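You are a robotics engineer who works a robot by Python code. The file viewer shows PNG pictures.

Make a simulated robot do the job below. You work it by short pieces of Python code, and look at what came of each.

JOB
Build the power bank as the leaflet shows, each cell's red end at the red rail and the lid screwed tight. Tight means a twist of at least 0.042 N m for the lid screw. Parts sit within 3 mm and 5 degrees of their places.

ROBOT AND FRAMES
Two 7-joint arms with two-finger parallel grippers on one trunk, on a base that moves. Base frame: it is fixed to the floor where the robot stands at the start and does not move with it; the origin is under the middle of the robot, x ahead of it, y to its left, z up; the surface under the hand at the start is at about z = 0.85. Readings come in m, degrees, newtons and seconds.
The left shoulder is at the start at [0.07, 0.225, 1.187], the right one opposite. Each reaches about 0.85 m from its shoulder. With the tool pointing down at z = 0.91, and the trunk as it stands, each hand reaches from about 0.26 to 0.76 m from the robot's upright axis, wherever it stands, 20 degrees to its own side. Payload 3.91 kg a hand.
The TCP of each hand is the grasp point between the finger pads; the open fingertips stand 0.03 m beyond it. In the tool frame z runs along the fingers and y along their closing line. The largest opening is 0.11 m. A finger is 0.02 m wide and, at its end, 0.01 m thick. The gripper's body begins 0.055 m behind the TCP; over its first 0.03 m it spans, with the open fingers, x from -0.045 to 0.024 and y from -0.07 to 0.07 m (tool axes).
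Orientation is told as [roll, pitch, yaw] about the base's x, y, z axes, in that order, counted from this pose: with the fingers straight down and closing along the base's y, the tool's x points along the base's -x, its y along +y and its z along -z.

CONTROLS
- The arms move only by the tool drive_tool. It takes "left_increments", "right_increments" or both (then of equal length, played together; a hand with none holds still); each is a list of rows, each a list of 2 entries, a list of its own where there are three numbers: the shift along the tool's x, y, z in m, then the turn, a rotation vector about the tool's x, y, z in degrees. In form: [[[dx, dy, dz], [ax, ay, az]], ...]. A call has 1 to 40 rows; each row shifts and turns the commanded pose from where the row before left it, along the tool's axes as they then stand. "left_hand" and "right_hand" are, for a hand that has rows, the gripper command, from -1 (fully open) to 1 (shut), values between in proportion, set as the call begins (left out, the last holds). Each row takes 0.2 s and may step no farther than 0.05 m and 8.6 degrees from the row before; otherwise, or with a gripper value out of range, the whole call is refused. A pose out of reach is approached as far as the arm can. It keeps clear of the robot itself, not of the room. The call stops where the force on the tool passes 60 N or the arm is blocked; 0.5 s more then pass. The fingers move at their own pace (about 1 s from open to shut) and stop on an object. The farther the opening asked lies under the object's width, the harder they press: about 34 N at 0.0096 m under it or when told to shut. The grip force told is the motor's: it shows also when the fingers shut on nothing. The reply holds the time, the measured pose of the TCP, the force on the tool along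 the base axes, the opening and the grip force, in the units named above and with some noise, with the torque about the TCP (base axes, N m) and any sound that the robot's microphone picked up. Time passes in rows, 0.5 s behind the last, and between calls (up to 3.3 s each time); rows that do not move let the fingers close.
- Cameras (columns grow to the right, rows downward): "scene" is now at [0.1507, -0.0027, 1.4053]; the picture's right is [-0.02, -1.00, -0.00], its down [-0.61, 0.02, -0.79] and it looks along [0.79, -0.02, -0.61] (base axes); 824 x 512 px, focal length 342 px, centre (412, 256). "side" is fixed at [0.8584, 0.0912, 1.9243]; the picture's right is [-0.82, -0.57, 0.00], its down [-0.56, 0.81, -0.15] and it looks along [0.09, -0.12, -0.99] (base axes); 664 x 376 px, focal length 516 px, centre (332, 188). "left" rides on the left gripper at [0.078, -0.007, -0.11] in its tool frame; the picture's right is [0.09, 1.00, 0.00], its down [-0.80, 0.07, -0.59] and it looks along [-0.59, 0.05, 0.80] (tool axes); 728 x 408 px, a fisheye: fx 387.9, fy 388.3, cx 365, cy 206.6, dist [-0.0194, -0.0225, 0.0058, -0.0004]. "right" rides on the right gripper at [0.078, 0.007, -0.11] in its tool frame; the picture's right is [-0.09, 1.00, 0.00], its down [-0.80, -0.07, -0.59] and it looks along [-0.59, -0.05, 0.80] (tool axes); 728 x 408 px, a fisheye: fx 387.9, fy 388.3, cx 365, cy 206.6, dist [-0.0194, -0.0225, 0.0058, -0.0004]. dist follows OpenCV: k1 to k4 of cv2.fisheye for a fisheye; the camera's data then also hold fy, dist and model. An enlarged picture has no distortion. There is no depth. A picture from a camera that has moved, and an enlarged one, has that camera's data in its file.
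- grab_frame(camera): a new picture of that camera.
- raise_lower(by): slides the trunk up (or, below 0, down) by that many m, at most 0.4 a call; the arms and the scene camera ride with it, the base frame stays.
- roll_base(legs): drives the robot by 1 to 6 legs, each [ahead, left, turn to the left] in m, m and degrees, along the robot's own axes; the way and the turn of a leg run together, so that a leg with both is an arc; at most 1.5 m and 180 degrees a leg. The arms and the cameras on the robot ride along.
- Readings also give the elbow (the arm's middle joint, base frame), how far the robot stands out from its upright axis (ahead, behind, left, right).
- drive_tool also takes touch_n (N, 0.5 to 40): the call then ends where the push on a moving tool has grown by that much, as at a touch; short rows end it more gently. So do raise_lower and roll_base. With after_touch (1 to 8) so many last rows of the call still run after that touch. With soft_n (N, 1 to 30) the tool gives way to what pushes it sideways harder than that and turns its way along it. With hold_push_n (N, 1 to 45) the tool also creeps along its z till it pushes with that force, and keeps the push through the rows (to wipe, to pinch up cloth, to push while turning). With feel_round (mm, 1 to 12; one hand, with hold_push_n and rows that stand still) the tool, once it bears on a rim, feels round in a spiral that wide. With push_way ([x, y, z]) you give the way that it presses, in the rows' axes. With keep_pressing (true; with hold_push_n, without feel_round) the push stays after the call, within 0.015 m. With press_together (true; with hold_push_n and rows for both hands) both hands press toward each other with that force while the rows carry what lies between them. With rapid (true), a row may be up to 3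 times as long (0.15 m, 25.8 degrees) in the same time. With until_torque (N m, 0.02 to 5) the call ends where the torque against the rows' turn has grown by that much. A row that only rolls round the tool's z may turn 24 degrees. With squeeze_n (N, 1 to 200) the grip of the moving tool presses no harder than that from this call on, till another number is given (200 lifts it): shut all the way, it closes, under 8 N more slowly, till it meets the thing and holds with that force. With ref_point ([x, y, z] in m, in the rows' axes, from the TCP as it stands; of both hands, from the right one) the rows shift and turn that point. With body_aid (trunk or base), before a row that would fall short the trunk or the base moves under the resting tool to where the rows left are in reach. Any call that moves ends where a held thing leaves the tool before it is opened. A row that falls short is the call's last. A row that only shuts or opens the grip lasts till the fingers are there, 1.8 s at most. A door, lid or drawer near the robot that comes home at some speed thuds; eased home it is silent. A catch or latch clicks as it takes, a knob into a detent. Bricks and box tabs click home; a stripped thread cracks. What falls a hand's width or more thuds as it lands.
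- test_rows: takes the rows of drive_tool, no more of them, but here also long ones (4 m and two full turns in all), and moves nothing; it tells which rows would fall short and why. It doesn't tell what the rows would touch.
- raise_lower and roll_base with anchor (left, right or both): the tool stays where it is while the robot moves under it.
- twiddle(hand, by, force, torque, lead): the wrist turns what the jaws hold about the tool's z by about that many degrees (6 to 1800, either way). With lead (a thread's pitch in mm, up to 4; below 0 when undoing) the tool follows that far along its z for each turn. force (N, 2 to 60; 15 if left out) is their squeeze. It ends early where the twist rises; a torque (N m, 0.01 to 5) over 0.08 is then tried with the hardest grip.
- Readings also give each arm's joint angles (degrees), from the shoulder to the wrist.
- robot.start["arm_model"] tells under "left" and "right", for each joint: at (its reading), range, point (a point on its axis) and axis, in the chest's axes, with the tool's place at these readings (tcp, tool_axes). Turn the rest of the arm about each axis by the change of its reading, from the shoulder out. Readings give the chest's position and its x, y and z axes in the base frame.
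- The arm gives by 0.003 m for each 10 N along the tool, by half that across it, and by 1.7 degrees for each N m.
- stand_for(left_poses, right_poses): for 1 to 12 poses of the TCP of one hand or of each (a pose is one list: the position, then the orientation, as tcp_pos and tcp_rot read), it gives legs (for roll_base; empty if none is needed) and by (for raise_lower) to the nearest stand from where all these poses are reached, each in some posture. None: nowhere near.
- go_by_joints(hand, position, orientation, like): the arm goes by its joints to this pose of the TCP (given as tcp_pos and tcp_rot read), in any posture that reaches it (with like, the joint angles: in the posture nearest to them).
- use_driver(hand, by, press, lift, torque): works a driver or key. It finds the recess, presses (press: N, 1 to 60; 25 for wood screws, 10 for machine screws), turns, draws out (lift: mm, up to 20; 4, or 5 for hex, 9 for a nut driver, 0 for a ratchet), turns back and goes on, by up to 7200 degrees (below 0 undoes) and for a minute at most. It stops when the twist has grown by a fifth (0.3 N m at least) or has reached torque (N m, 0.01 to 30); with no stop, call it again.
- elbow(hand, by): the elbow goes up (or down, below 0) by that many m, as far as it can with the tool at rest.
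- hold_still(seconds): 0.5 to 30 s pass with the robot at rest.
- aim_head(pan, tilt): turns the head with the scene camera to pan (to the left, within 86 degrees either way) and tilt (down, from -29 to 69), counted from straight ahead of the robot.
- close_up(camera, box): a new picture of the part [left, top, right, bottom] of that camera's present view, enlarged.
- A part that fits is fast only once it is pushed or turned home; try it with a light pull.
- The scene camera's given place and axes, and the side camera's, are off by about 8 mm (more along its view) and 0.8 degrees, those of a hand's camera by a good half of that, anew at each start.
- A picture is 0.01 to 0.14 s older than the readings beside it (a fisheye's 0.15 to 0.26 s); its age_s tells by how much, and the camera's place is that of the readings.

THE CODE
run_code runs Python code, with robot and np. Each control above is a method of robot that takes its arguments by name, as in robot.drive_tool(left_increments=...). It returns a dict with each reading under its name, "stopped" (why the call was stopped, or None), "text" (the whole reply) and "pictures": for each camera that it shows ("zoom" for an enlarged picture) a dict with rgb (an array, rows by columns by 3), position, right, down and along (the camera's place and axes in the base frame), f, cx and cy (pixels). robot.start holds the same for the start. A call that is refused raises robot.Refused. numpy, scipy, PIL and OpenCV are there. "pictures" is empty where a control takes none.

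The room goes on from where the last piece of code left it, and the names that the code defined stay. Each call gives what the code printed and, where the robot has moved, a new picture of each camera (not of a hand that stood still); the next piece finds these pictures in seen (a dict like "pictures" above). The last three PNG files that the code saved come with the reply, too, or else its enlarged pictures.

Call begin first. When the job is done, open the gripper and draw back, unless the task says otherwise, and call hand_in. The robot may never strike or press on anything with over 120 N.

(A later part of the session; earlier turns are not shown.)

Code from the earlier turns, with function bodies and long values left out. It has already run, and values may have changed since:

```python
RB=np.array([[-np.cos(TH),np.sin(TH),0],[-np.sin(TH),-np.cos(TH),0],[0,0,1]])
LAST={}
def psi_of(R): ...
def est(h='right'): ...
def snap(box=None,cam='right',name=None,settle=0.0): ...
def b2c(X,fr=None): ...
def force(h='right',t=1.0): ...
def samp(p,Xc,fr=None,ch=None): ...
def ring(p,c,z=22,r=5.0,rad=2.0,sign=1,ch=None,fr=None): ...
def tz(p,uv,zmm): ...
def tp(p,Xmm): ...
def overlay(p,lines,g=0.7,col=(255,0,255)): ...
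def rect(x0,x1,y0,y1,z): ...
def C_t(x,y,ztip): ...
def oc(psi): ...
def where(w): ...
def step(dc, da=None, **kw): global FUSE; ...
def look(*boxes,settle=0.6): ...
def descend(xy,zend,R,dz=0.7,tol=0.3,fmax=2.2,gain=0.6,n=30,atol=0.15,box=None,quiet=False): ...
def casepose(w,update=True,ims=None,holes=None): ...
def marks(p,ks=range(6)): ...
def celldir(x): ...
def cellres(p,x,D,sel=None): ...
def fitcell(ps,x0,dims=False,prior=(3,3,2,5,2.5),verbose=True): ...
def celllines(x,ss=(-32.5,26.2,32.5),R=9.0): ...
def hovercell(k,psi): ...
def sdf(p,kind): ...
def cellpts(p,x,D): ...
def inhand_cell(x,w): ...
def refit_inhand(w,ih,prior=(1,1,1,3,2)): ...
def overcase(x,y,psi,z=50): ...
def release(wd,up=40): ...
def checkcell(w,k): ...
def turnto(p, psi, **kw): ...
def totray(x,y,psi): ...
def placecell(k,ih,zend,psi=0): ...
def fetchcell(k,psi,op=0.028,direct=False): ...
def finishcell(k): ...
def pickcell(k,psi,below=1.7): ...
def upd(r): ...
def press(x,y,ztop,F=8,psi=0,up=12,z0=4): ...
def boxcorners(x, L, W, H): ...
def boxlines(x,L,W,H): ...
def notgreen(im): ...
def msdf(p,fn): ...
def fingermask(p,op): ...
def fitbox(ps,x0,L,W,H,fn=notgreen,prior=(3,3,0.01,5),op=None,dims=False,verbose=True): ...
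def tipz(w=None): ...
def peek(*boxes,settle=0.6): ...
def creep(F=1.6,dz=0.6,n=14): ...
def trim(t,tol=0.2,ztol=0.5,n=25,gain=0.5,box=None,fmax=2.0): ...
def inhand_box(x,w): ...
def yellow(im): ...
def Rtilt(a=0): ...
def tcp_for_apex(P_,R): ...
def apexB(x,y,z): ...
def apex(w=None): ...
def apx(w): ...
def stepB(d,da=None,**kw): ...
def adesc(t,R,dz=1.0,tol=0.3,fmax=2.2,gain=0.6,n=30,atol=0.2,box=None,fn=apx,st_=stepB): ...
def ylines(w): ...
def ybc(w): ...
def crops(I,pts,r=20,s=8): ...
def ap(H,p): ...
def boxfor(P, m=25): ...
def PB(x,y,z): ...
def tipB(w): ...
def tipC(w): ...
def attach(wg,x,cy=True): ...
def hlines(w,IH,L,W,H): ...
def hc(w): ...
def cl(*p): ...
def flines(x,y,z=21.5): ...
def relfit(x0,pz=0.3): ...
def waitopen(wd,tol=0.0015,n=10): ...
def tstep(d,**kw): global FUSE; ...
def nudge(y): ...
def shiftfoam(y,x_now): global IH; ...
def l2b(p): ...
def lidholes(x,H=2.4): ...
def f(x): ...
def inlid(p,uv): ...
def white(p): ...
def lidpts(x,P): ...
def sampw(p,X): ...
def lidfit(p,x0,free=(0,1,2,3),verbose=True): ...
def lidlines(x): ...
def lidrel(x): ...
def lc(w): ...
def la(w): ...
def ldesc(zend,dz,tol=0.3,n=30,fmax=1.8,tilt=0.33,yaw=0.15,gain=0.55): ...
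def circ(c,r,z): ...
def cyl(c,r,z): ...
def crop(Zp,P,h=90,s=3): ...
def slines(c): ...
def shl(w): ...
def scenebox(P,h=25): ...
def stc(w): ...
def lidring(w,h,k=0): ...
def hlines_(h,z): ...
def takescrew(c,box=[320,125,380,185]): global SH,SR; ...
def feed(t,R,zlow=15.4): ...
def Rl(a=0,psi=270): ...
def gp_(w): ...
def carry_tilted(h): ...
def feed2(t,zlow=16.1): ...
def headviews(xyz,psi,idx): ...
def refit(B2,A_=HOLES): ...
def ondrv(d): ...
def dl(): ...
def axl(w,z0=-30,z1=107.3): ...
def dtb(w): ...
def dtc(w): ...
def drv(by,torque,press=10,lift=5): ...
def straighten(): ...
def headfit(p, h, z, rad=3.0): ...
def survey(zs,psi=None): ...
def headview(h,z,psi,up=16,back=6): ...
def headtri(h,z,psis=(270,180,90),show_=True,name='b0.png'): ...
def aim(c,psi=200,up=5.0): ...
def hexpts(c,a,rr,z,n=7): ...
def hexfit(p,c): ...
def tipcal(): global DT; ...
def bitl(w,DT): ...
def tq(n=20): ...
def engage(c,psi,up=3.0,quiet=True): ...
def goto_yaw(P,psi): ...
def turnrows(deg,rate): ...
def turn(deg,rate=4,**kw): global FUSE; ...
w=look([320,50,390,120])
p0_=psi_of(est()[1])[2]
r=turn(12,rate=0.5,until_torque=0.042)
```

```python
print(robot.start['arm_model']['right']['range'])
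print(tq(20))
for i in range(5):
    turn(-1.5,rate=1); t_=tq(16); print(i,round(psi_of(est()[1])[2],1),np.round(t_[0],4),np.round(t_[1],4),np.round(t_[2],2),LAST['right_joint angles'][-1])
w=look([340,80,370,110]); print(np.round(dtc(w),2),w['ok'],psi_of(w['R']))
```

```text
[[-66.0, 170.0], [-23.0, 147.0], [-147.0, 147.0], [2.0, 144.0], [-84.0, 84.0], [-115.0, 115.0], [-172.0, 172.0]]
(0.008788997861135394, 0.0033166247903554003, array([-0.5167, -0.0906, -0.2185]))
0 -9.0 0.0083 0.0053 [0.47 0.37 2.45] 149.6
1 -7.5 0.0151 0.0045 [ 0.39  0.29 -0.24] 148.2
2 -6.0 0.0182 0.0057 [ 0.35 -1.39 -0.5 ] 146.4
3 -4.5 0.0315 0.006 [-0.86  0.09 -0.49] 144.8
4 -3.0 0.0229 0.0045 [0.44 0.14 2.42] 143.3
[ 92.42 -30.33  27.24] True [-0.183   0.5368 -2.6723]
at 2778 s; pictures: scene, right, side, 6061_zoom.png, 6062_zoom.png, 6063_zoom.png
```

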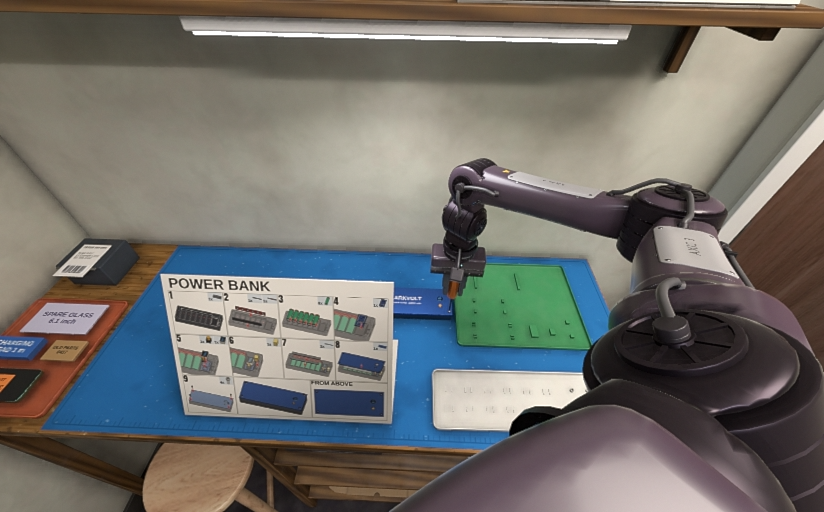

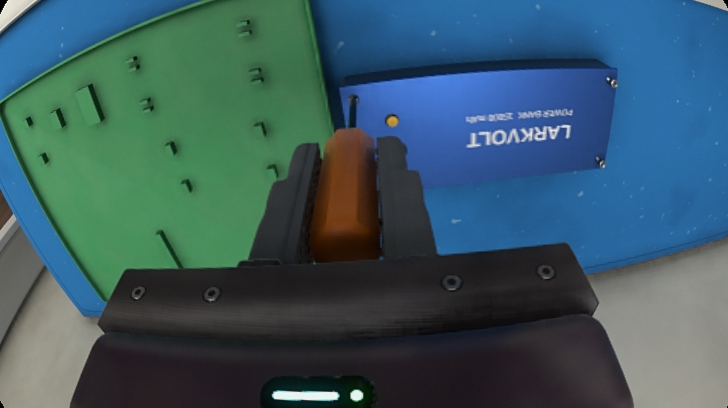

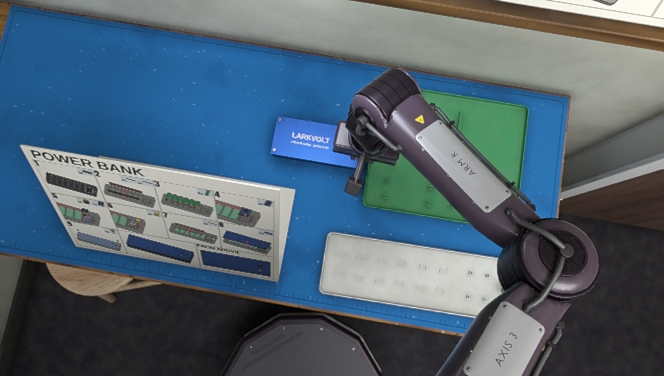

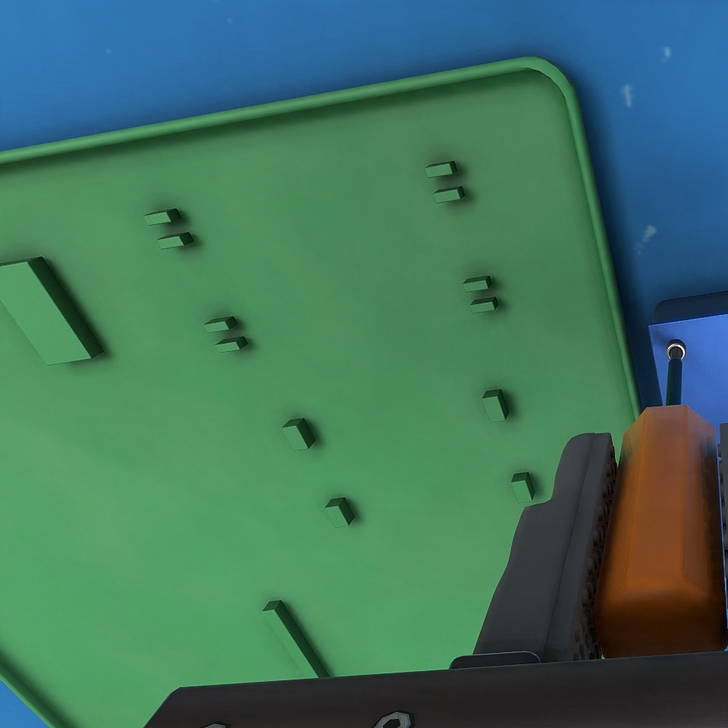

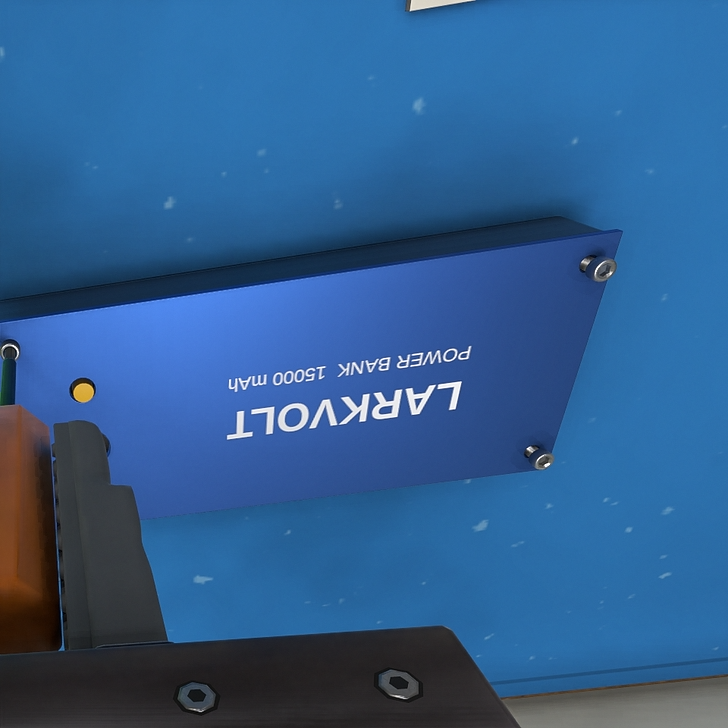

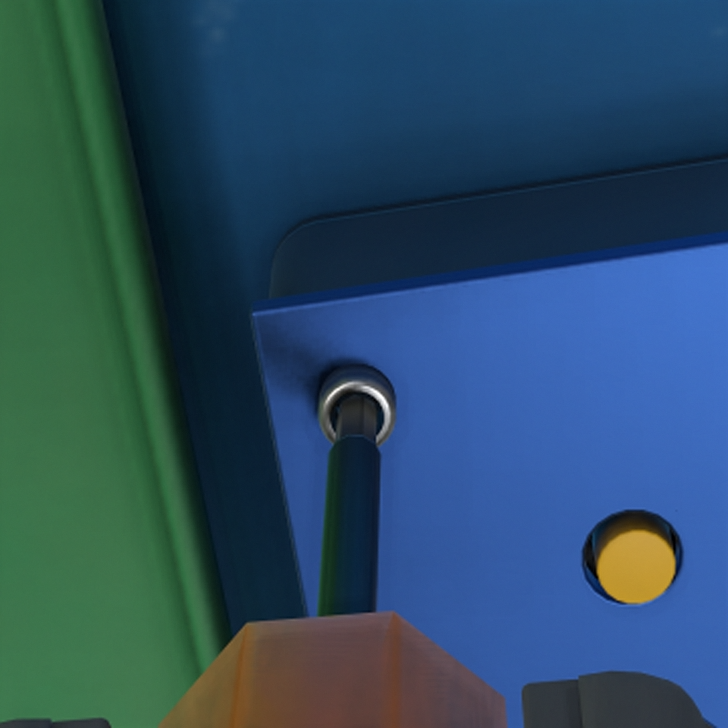

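```python
for i in range(6):
    step([0,0,0.8]); w=look(); print(np.round(dtc(w),2),np.round(w['F'],1))
    if w['F'][2]<-2.5: break
A_=[]
for i in range(200):
    r=upd(robot.hold_still(seconds=0.5)); A_.append([r['clock'],*(RB.T@np.array(r['right_wrist_torque'])),*(RB.T@np.array(r['right_mean force']))])
A_=np.array(A_); print(np.round(A_[:,3].reshape(10,20).mean(1),4),A_[:,3].std()); print(np.round(A_[:,1].reshape(10,20).mean(1),4),A_[:,1].std()); print(np.round(A_[:,6].reshape(10,20).mean(1),2)); print(A_[0,0],A_[-1,0])
```

```text
[ 92.44 -30.31  27.13] [0.4 0.7 0.3]
[ 92.44 -30.3   27.04] [ 0.7  0.1 -3.2]
[0.03  0.033 0.024 0.027 0.029 0.027 0.036 0.026 0.032 0.031] 0.020414455662593603
[-0.0697 -0.0499 -0.0591 -0.0443 -0.0433 -0.0445 -0.04   -0.0326 -0.041
 -0.0273] 0.024547712636272433
[-3.09 -2.91 -2.71 -2.5  -2.58 -2.24 -2.18 -2.1  -2.04 -1.78]
2780.7 2882.2
at 2882 s; pictures: scene, side, 6068_zoom.png, 6071_zoom.png, 6072_zoom.png
```

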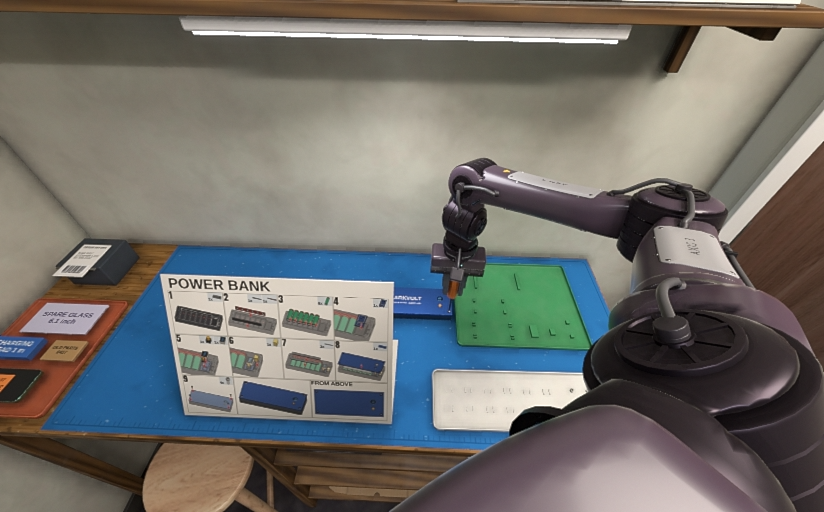

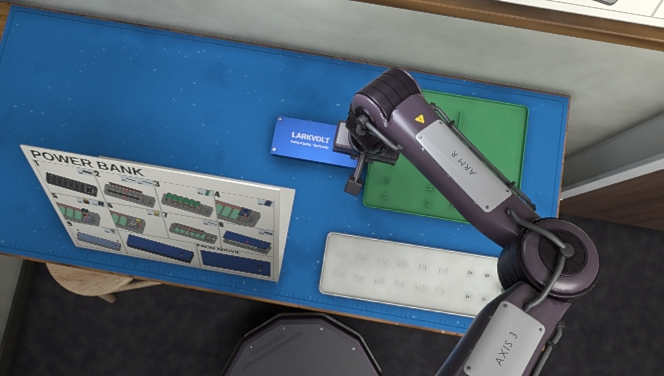

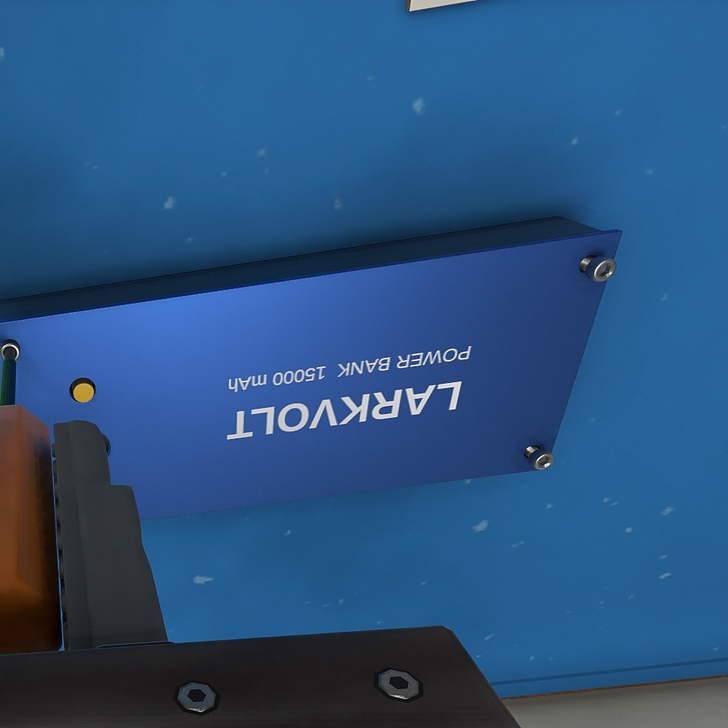

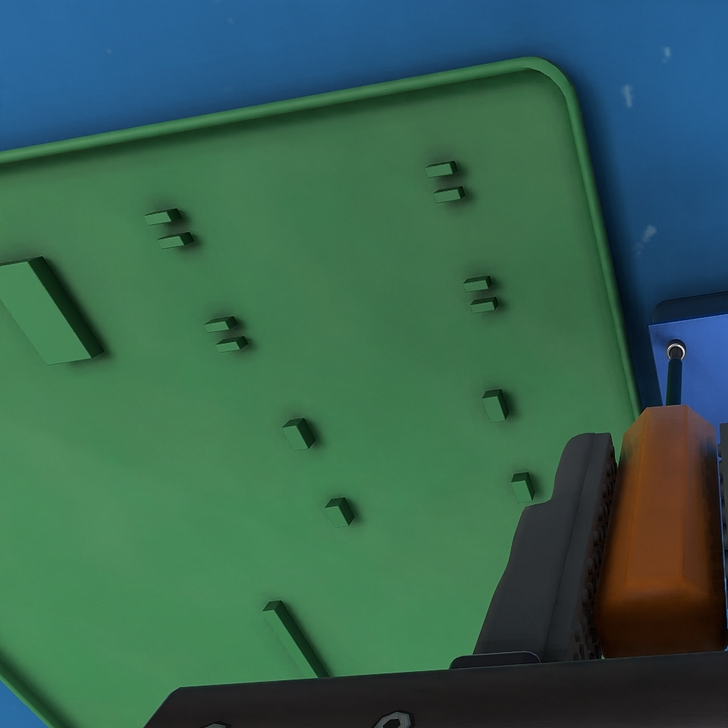

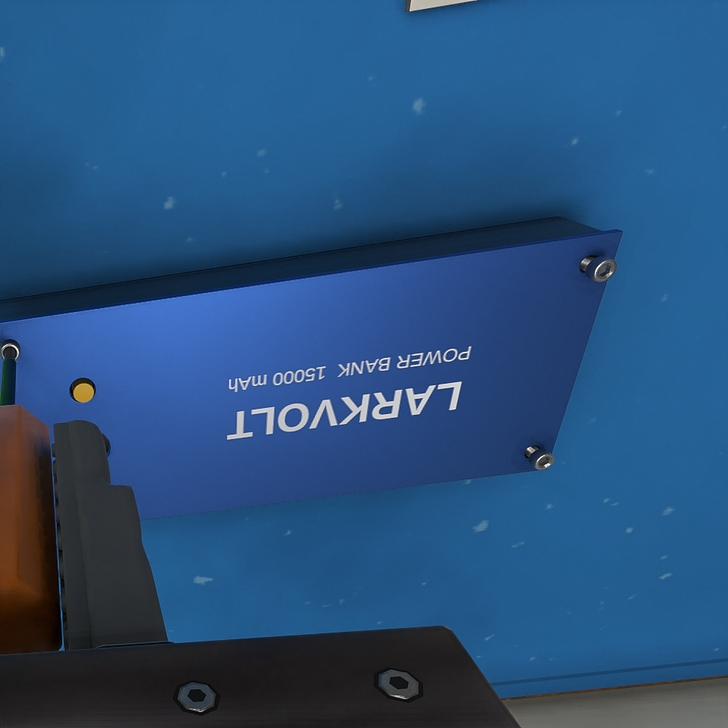

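```python
step([0,0,-1.6]); L_=[]; ims=[]
for i in range(12):
    turn(-4,rate=1); t_=tq(16); ps=psi_of(est()[1])[2]; print(i,round(ps,1),np.round(t_[0],4),np.round(t_[1],4),np.round(t_[2],2)); L_.append((ps,t_[0]))
    if i%2==1:
        z_=snap([343,88,363,108]); ims.append(z_)
    if t_[0]<-0.025: break
from PIL import Image
def g_(a,g=0.5): return (255*(a/255.)**g).astype(np.uint8)
print(ims[0]['rgb'].shape)
Image.fromarray(np.hstack([g_(z_['rgb'][300:430,290:420]).repeat(2,0).repeat(2,1) for z_ in ims])).save('b0.png')
```

```text
0 1.3 0.0336 0.0047 [-0.61  0.1   2.33]
1 5.3 0.0085 0.0054 [0.75 0.01 2.44]
2 9.3 0.0065 0.0063 [0.26 0.02 1.79]
3 13.3 0.006 0.0043 [ 0.46  1.06 -0.26]
4 17.3 -0.0009 0.0046 [-0.51 -0.09 -0.39]
5 21.4 0.0025 0.0039 [ 0.46  0.68 -0.31]
6 25.4 -0.0003 0.0046 [ 0.76 -0.06  2.34]
7 29.4 -0.0019 0.0034 [ 0.27 -0.2  -0.35]
8 33.4 -0.0016 0.005 [ 0.44 -0.13 -0.26]
9 37.4 -0.0072 0.006 [ 0.47 -0.95 -0.25]
10 41.4 -0.0102 0.0046 [ 0.01 -0.06 -0.39]
11 45.4 -0.012 0.0048 [ 0.23  1.21 -0.17]
(728, 728, 3)
at 2994 s; pictures: scene, right, side, b0.png
```

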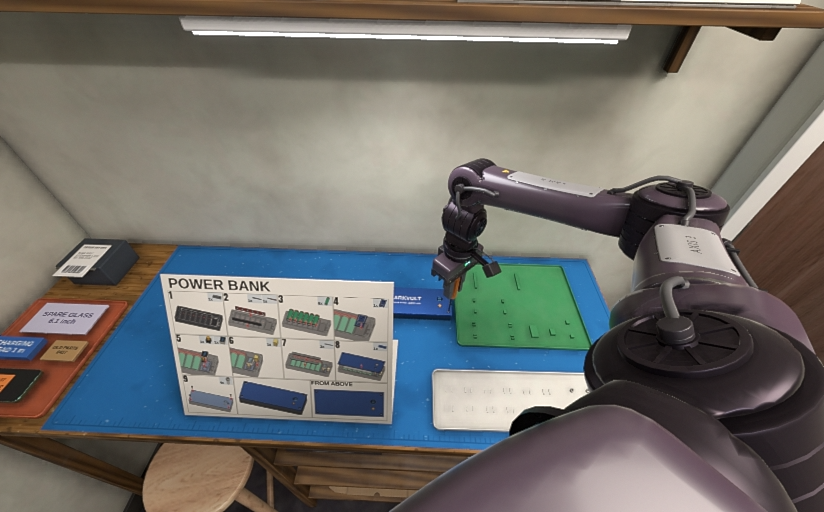

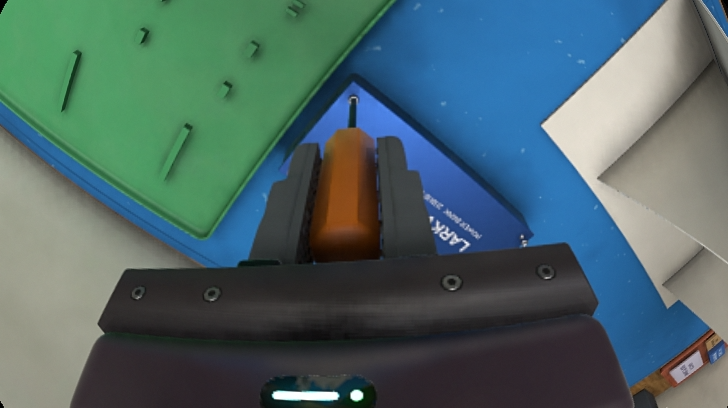

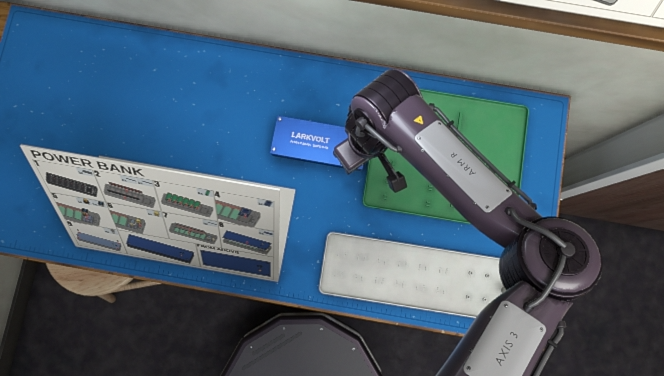

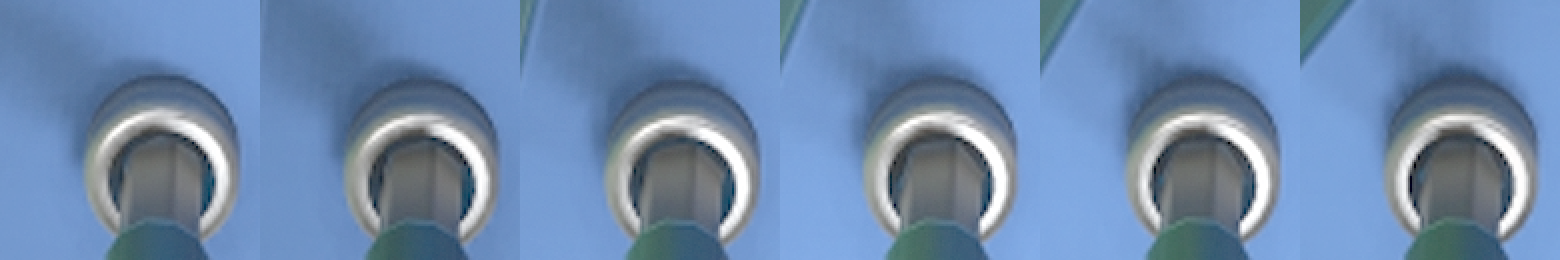

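```python
import cv2
tiles=[cv2.resize(g_(z_['rgb'][352:422,336:406],0.45),None,fx=7,fy=7,interpolation=cv2.INTER_CUBIC) for z_ in ims]
Image.fromarray(np.vstack([np.hstack(tiles[:3]),np.hstack(tiles[3:])])).save('b1.png')
```

```text
at 2994 s; pictures: b1.png
```

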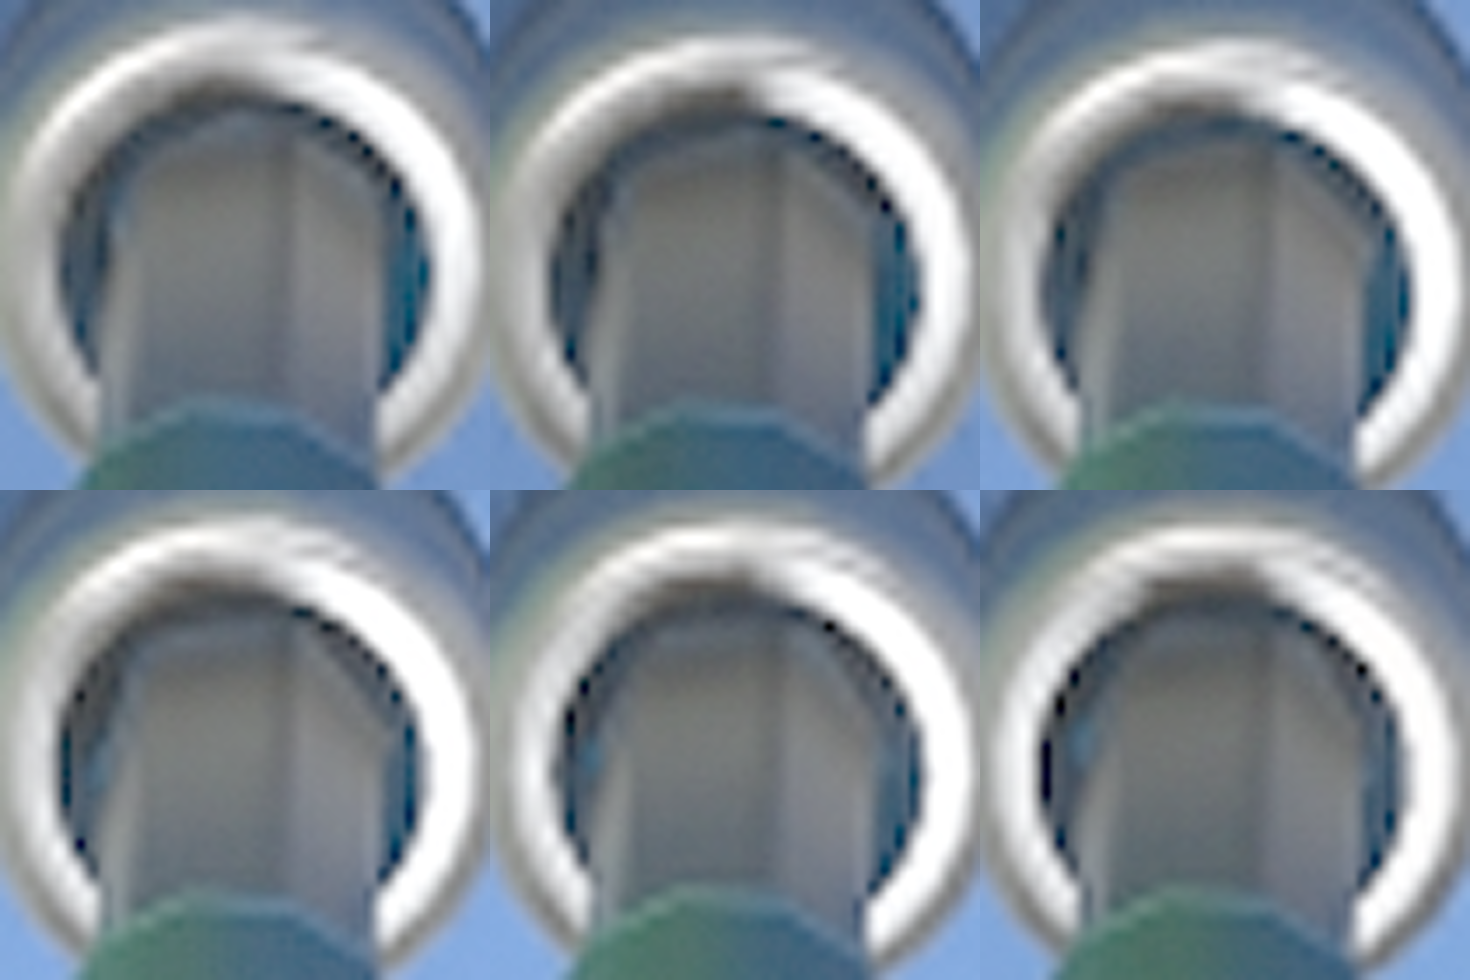

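```python
def cpsi(): 
    p_=psi_of(est()[1])[2]; return p_+360 if p_<-45 else p_
ims=[]
turn(6,rate=2)
for th in (0.02,0.03,0.04,0.05):
    step([0,0,-1.5]); F_=force(); p0_=cpsi()
    stp=None
    for k in range(3):
        n_=min(18,cpsi()+12)
        if n_<1: break
        r=turn(n_,rate=0.5,until_torque=th)
        if r['stopped']: stp=r['stopped'][:20]; break
        print('   no stop to',round(cpsi(),1))
        break
    t_=tq(12); print(th,'from',round(p0_,1),'to',round(cpsi(),1),stp,'static',np.round(t_[0],3),np.round(t_[2],1),'F0',np.round(F_,1)); ims.append(snap([343,88,363,108]))
    if stp: turn(-6,rate=2)
    if cpsi()<-5: break
tiles=[cv2.resize(g_(z_['rgb'][352:422,336:406],0.45),None,fx=5,fy=5,interpolation=cv2.INTER_CUBIC) for z_ in ims]
Image.fromarray(np.hstack(tiles)).save('b0.png')
```

```text
0.02 from 39.4 to 35.4 stopped in row 8 (ri static 0.004 [-0.7 -0.2 -0.4] F0 [ 1.6 -0.3  4.1]
   no stop to 23.4
0.03 from 41.4 to 23.4 None static -0.005 [-0.5 -0.4  4.4] F0 [ 0.2 -0.5  4.1]
0.04 from 23.4 to 7.5 stopped in row 32 (r static 0.014 [ 0.2 -1.5 -0.5] F0 [ 0.1 -0.7  8.3]
0.05 from 13.5 to 5.1 stopped in row 19 (r static 0.018 [-1.  -0.2 -0.5] F0 [-0.  -1.2  3.9]
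at 3061 s; pictures: scene, right, side, b0.png
```

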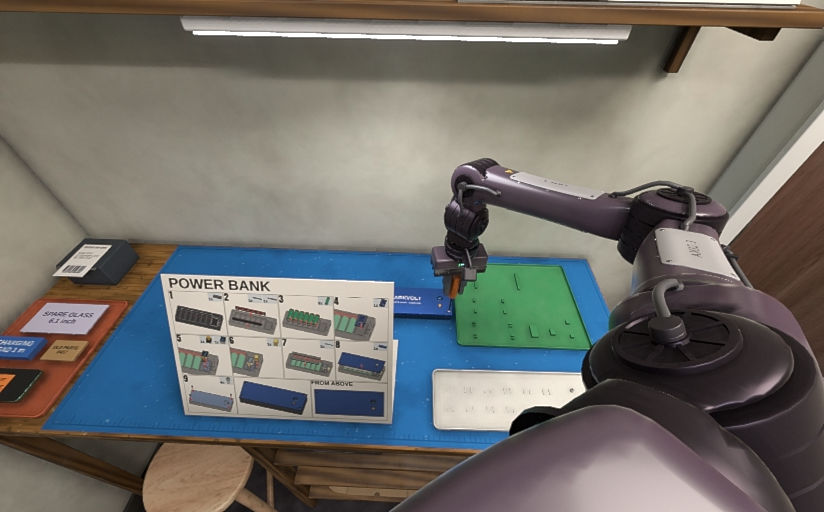

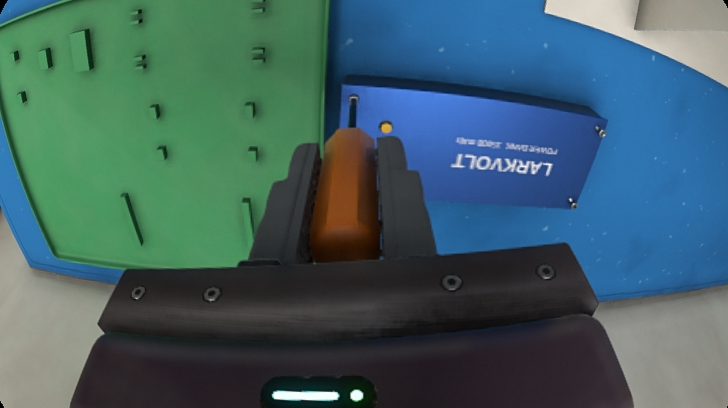

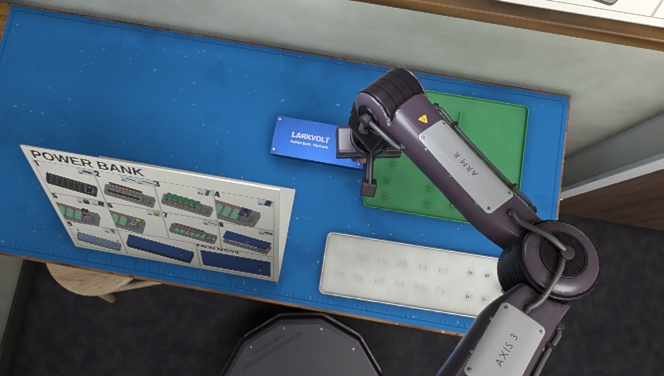

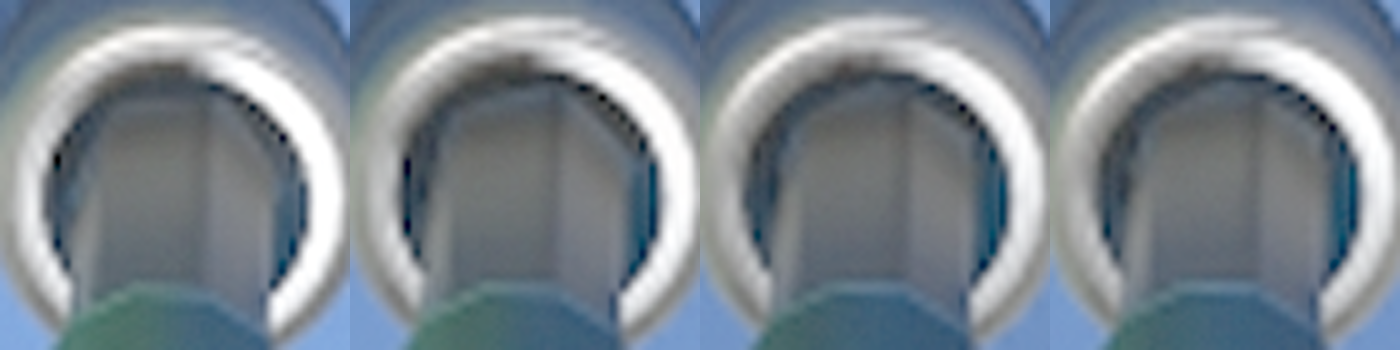

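```python
for th in (0.06,0.065):
    step([0,0,-1.5]); F_=force(); p0_=cpsi()
    r=turn(min(16,cpsi()+6),rate=0.4,until_torque=th)
    t_=tq(20); print(th,'from',round(p0_,1),'to',round(cpsi(),1),r['stopped'],'static',np.round(t_[0],3),np.round(t_[2],1),'F0',np.round(F_,1)); ims.append(snap([343,88,363,108]))
    turn(-8,rate=2); print('   back',round(cpsi(),1),np.round(tq(10)[0],3))
tiles=[cv2.resize(g_(z_['rgb'][352:422,336:406],0.45),None,fx=5,fy=5,interpolation=cv2.INTER_CUBIC) for z_ in ims[-4:]]
Image.fromarray(np.hstack(tiles)).save('b1.png')
```

```text
Traceback (most recent call last):
  File "code216", line 3, in <module>
    r=turn(min(16,cpsi()+6),rate=0.4,until_torque=th)
  File "code204", line 7, in turn
    try: r=drive('right',turnrows(deg,rate)+[Z],**kw)
           ~~~~~^^^^^^^^^^^^^^^^^^^^^^^^^^^^^^^^^^^^^
  File "code23", line 23, in drive
    r=upd(robot.drive_tool(**a,**kw))
          ~~~~~~~~~~~~~~~~^^^^^^^^^^
Refused: the rows must be a list of 1 to 40 entries
at 3062 s; pictures: scene, side
```

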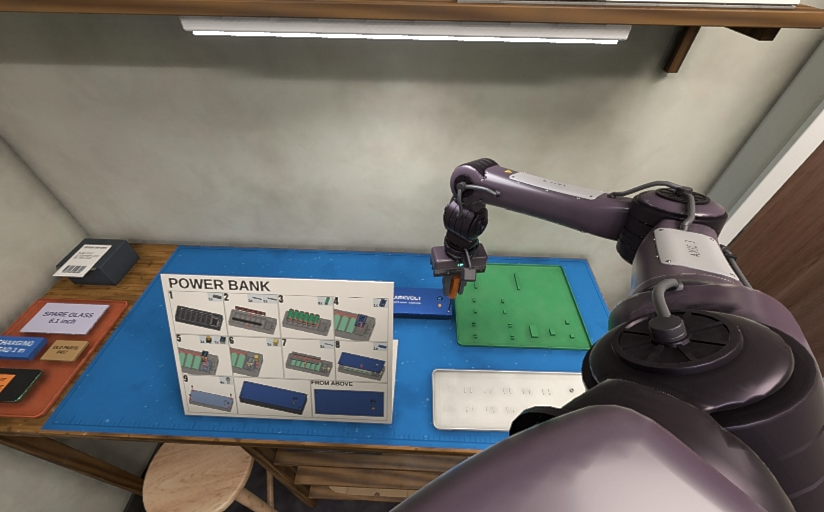

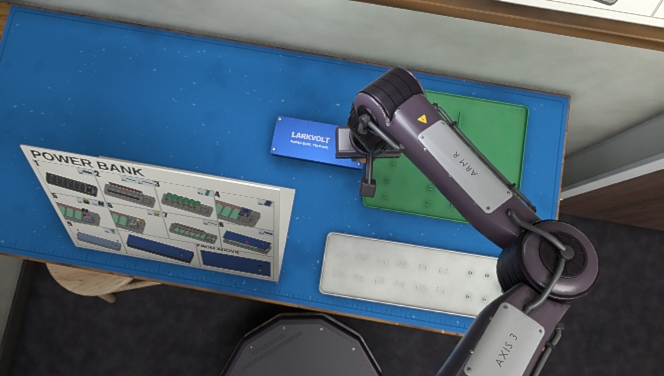

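```python
for th in (0.06,0.065):
    F_=force()
    if F_[2]<2: step([0,0,-1.5]); F_=force()
    p0_=cpsi()
    r=turn(min(16,cpsi()+6),rate=0.45,until_torque=th)
    t_=tq(20); print(th,'from',round(p0_,1),'to',round(cpsi(),1),r['stopped'],'static',np.round(t_[0],3),np.round(t_[2],1),'F0',np.round(F_,1)); ims.append(snap([343,88,363,108]))
    turn(-8,rate=2); print('   back',round(cpsi(),1),np.round(tq(10)[0],3))
    if not r['stopped']: break
tiles=[cv2.resize(g_(z_['rgb'][352:422,336:406],0.45),None,fx=5,fy=5,interpolation=cv2.INTER_CUBIC) for z_ in ims[-4:]]
Image.fromarray(np.hstack(tiles)).save('b1.png')
```

```text
0.06 from 11.1 to -4.9 None static 0.032 [-1.   0.2  2.3] F0 [ 0.7 -0.3  2.5]
   back 3.1 0.024
at 3092 s; pictures: scene, right, side, b1.png
```

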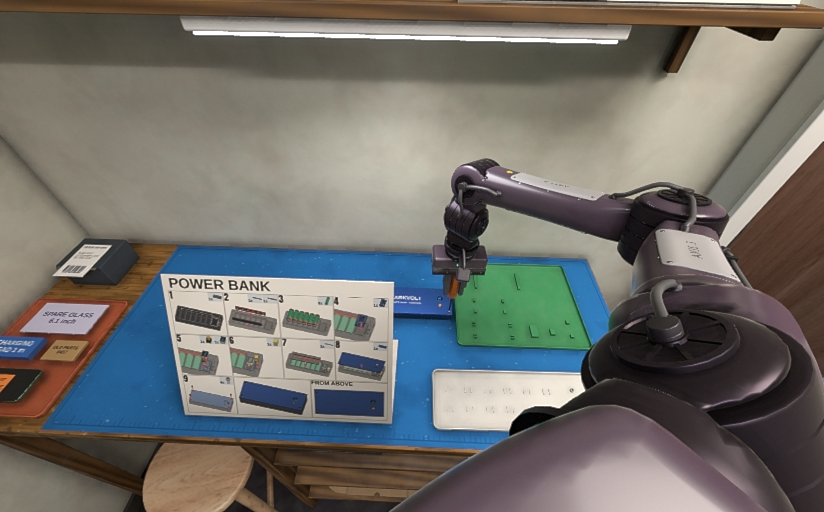

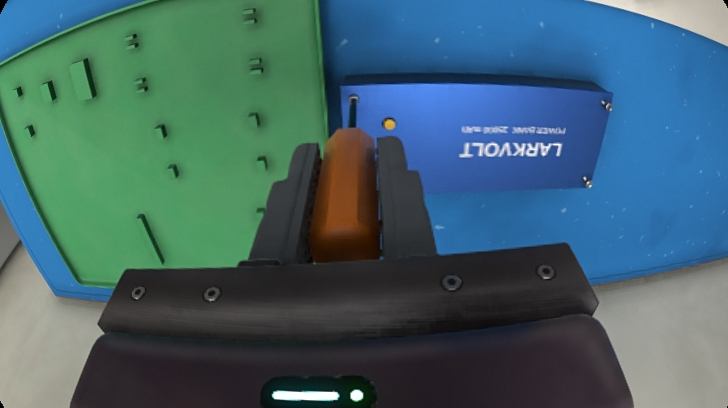

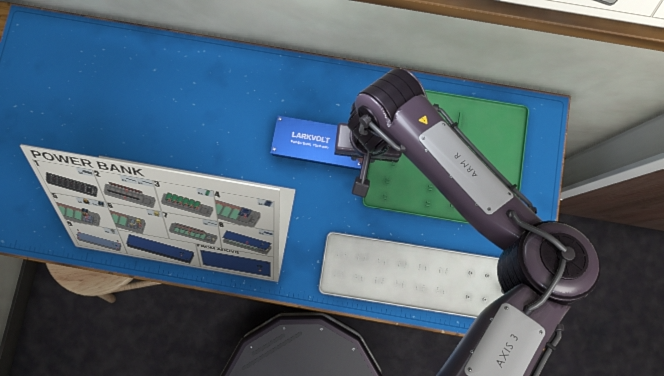

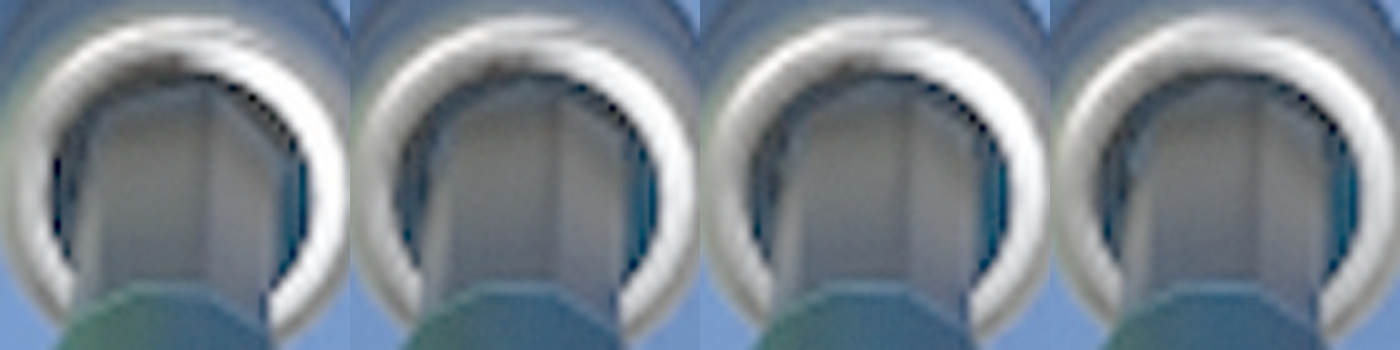

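```python
def avgsnap(n=4):
    zs=[snap([343,88,363,108]) for _ in range(n)]; z_=zs[-1]; z_['rgb']=np.mean([q['rgb'].astype(float) for q in zs],0).round().astype(np.uint8); return z_
SW=[]
def rec(n=24):
    t_=tq(n); z_=avgsnap(); SW.append((cpsi(),t_[0],t_[2],z_)); print(round(cpsi(),1),np.round(t_[0],4),np.round(t_[2],1))
rec()
for i in range(4):
    turn(-4,rate=1); rec()
def tile(z_,txt,s=5):
    a=cv2.resize(g_(z_['rgb'][352:422,336:406],0.45),None,fx=s,fy=s,interpolation=cv2.INTER_CUBIC).copy(); cv2.putText(a,txt,(5,340),0,0.8,(255,255,0),2); return a
Image.fromarray(np.hstack([tile(q[3],'%.1f %.3f'%q[:2]) for q in SW])).save('b0.png')
```

```text
3.1 0.0308 [-0.6  0.1  2.3]
7.1 0.013 [-0.2 -0.3  4.1]
11.1 0.009 [ 0.4 -0.4  4.2]
15.1 0.003 [-0.4 -0.2  4.2]
19.1 -0.0008 [-0.3 -0.   4.3]
at 3157 s; pictures: scene, right, side, b0.png
```

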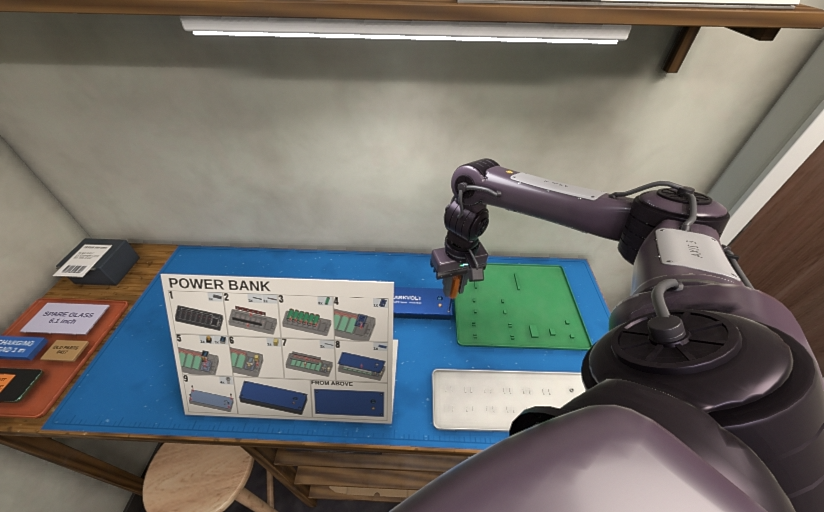

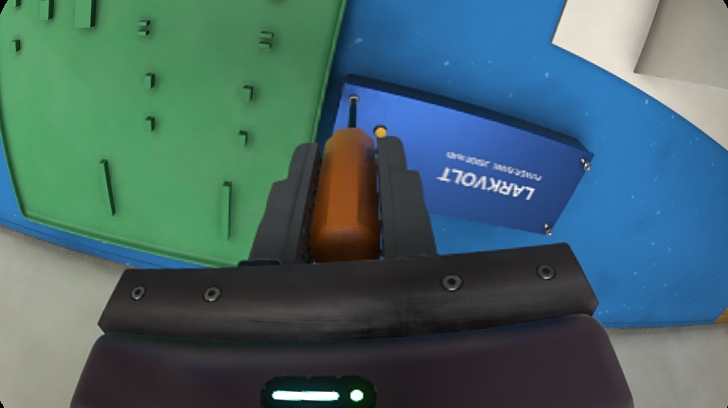

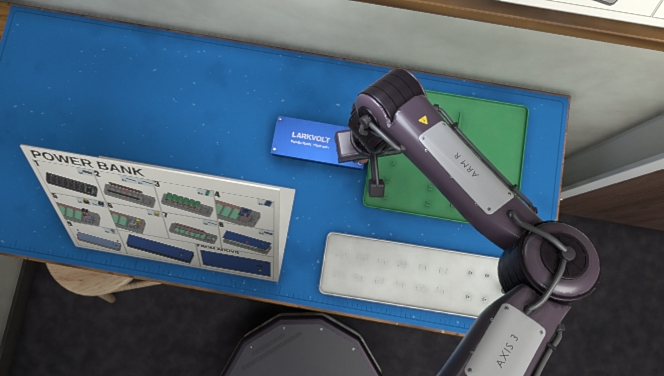

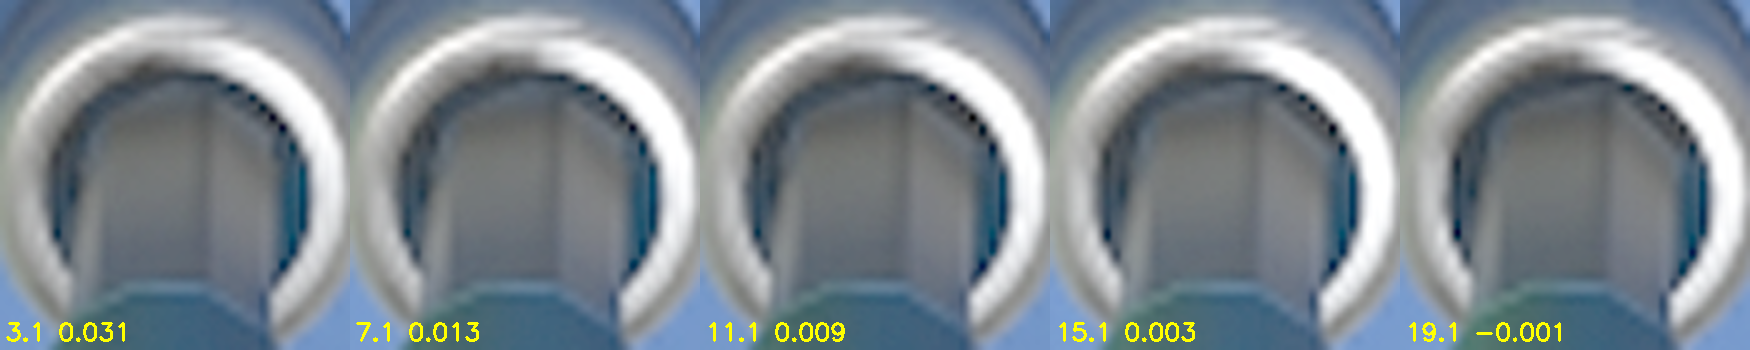

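```python
def lum(im): return im[...,0]*0.6+im[...,1]*0.4
def sockang(p,c0=(92.3,-30.4),zt=29.0,ret=False):
    c,_=ring(p,c0,zt-0.15,r=2.25,rad=1.5,sign=-1)
    cam=b2c(p['tcp']+p['R']@np.array([0.078,0.007,-0.11])); az=np.degrees(np.arctan2(cam[1]-c[1],cam[0]-c[0]))
    best=[]
    for a in np.arange(0,60,1.0):
        b_=-1e9
        for dz in (0.3,0.5,0.7):
          for rr in (1.5,1.6,1.7):
            Pi=hexpts(c,a,rr-0.1,zt-dz,n=11);Po=hexpts(c,a,rr+0.1,zt-dz,n=11)
            d=(np.degrees(np.arctan2(Pi[:,1]-c[1],Pi[:,0]-c[0]))-az+180)%360-180; m=np.abs(d)<70
            s_=(np.log(samp(p,Pi[m],None,lum)+3)-np.log(samp(p,Po[m],None,lum)+3)).mean(); b_=max(b_,s_)
        best.append(b_)
    best=np.array(best); ph=np.angle((best*np.exp(2j*np.pi*np.arange(60)/60)).sum())/2/np.pi*60%60
    return int(best.argmax()),round(ph,1),round(best.max()-best.min(),3),np.round(c,2)
for ps,z_ in list(zip((35.4,23.4,7.5,5.1,-4.9),ims))+[(q[0],q[3]) for q in SW]:
    print(round(ps,1),sockang(z_))
```

```text
35.4 (32, np.float64(31.0), np.float64(0.263), array([ 91.2 , -31.95]))
23.4 (11, np.float64(25.8), np.float64(0.049), array([ 90.5 , -29.15]))
7.5 (35, np.float64(31.7), np.float64(0.239), array([ 93.1 , -31.15]))
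5.1 (21, np.float64(26.6), np.float64(0.169), array([ 91.55, -30.6 ]))
-4.9 (16, np.float64(21.3), np.float64(0.117), array([ 91.25, -31.05]))
3.1 (32, np.float64(29.3), np.float64(0.132), array([ 91.35, -31.1 ]))
7.1 (25, np.float64(29.5), np.float64(0.232), array([ 91.55, -31.2 ]))
11.1 (37, np.float64(34.4), np.float64(0.191), array([ 91.5, -31.2]))
15.1 (33, np.float64(33.0), np.float64(0.218), array([ 91.65, -31.15]))
19.1 (57, np.float64(36.4), np.float64(0.071), array([ 91.55, -31.1 ]))
at 3157 s; pictures: none, as the robot has not moved
```

```python
for i in range(10):
    step([0,0,0.9]); w=look(); t=dtc(w); print(np.round(t,2),np.round(w['F'],1))
    if w['F'][2]<-2.5 or t[2]>30.5: break
if t[2]>30:
    step([0,0,5]); print('free',tq(40))
    for th in (0.02,0.03,0.04):
        out=[]
        for k in range(6):
            p0_=cpsi(); r=turn(17,rate=0.45,until_torque=th); out.append(round((p0_-cpsi())/0.45) if r['stopped'] else None); turn(cpsi()-19,rate=4) if abs(cpsi()-19)>0.3 else None
        print(th,out)
    w=look(); print(np.round(dtc(w),2),cpsi())
```

```text
[ 92.24 -29.08  26.65] [0.4 0.8 2.2]
[ 92.16 -29.11  26.78] [ 1.   0.3 -0.1]
[ 92.09 -29.28  27.51] [ 0.9  0.8 -0.7]
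[ 91.5  -29.14  28.84] [ 0.3 -0.9 -0.1]
[ 91.28 -29.84  29.86] [ 0.6 -0.4 -0.3]
[ 91.45 -29.41  30.84] [-0.8  0.  -0.2]
free (0.0006109606625404857, 0.002747441992108296, array([-0.0251, -0.0112, -0.4157]))
0.02 [None, None, None, None, None, None]
0.03 [None, None, None, None, None, None]
0.04 [None, None, None, None, None, None]
  loc: too few
[ 91.45 -29.41  35.84] 19.003122864806866
at 3354 s; pictures: scene, right, side, 6761_zoom.png, 6840_zoom.png, 6841_zoom.png
```

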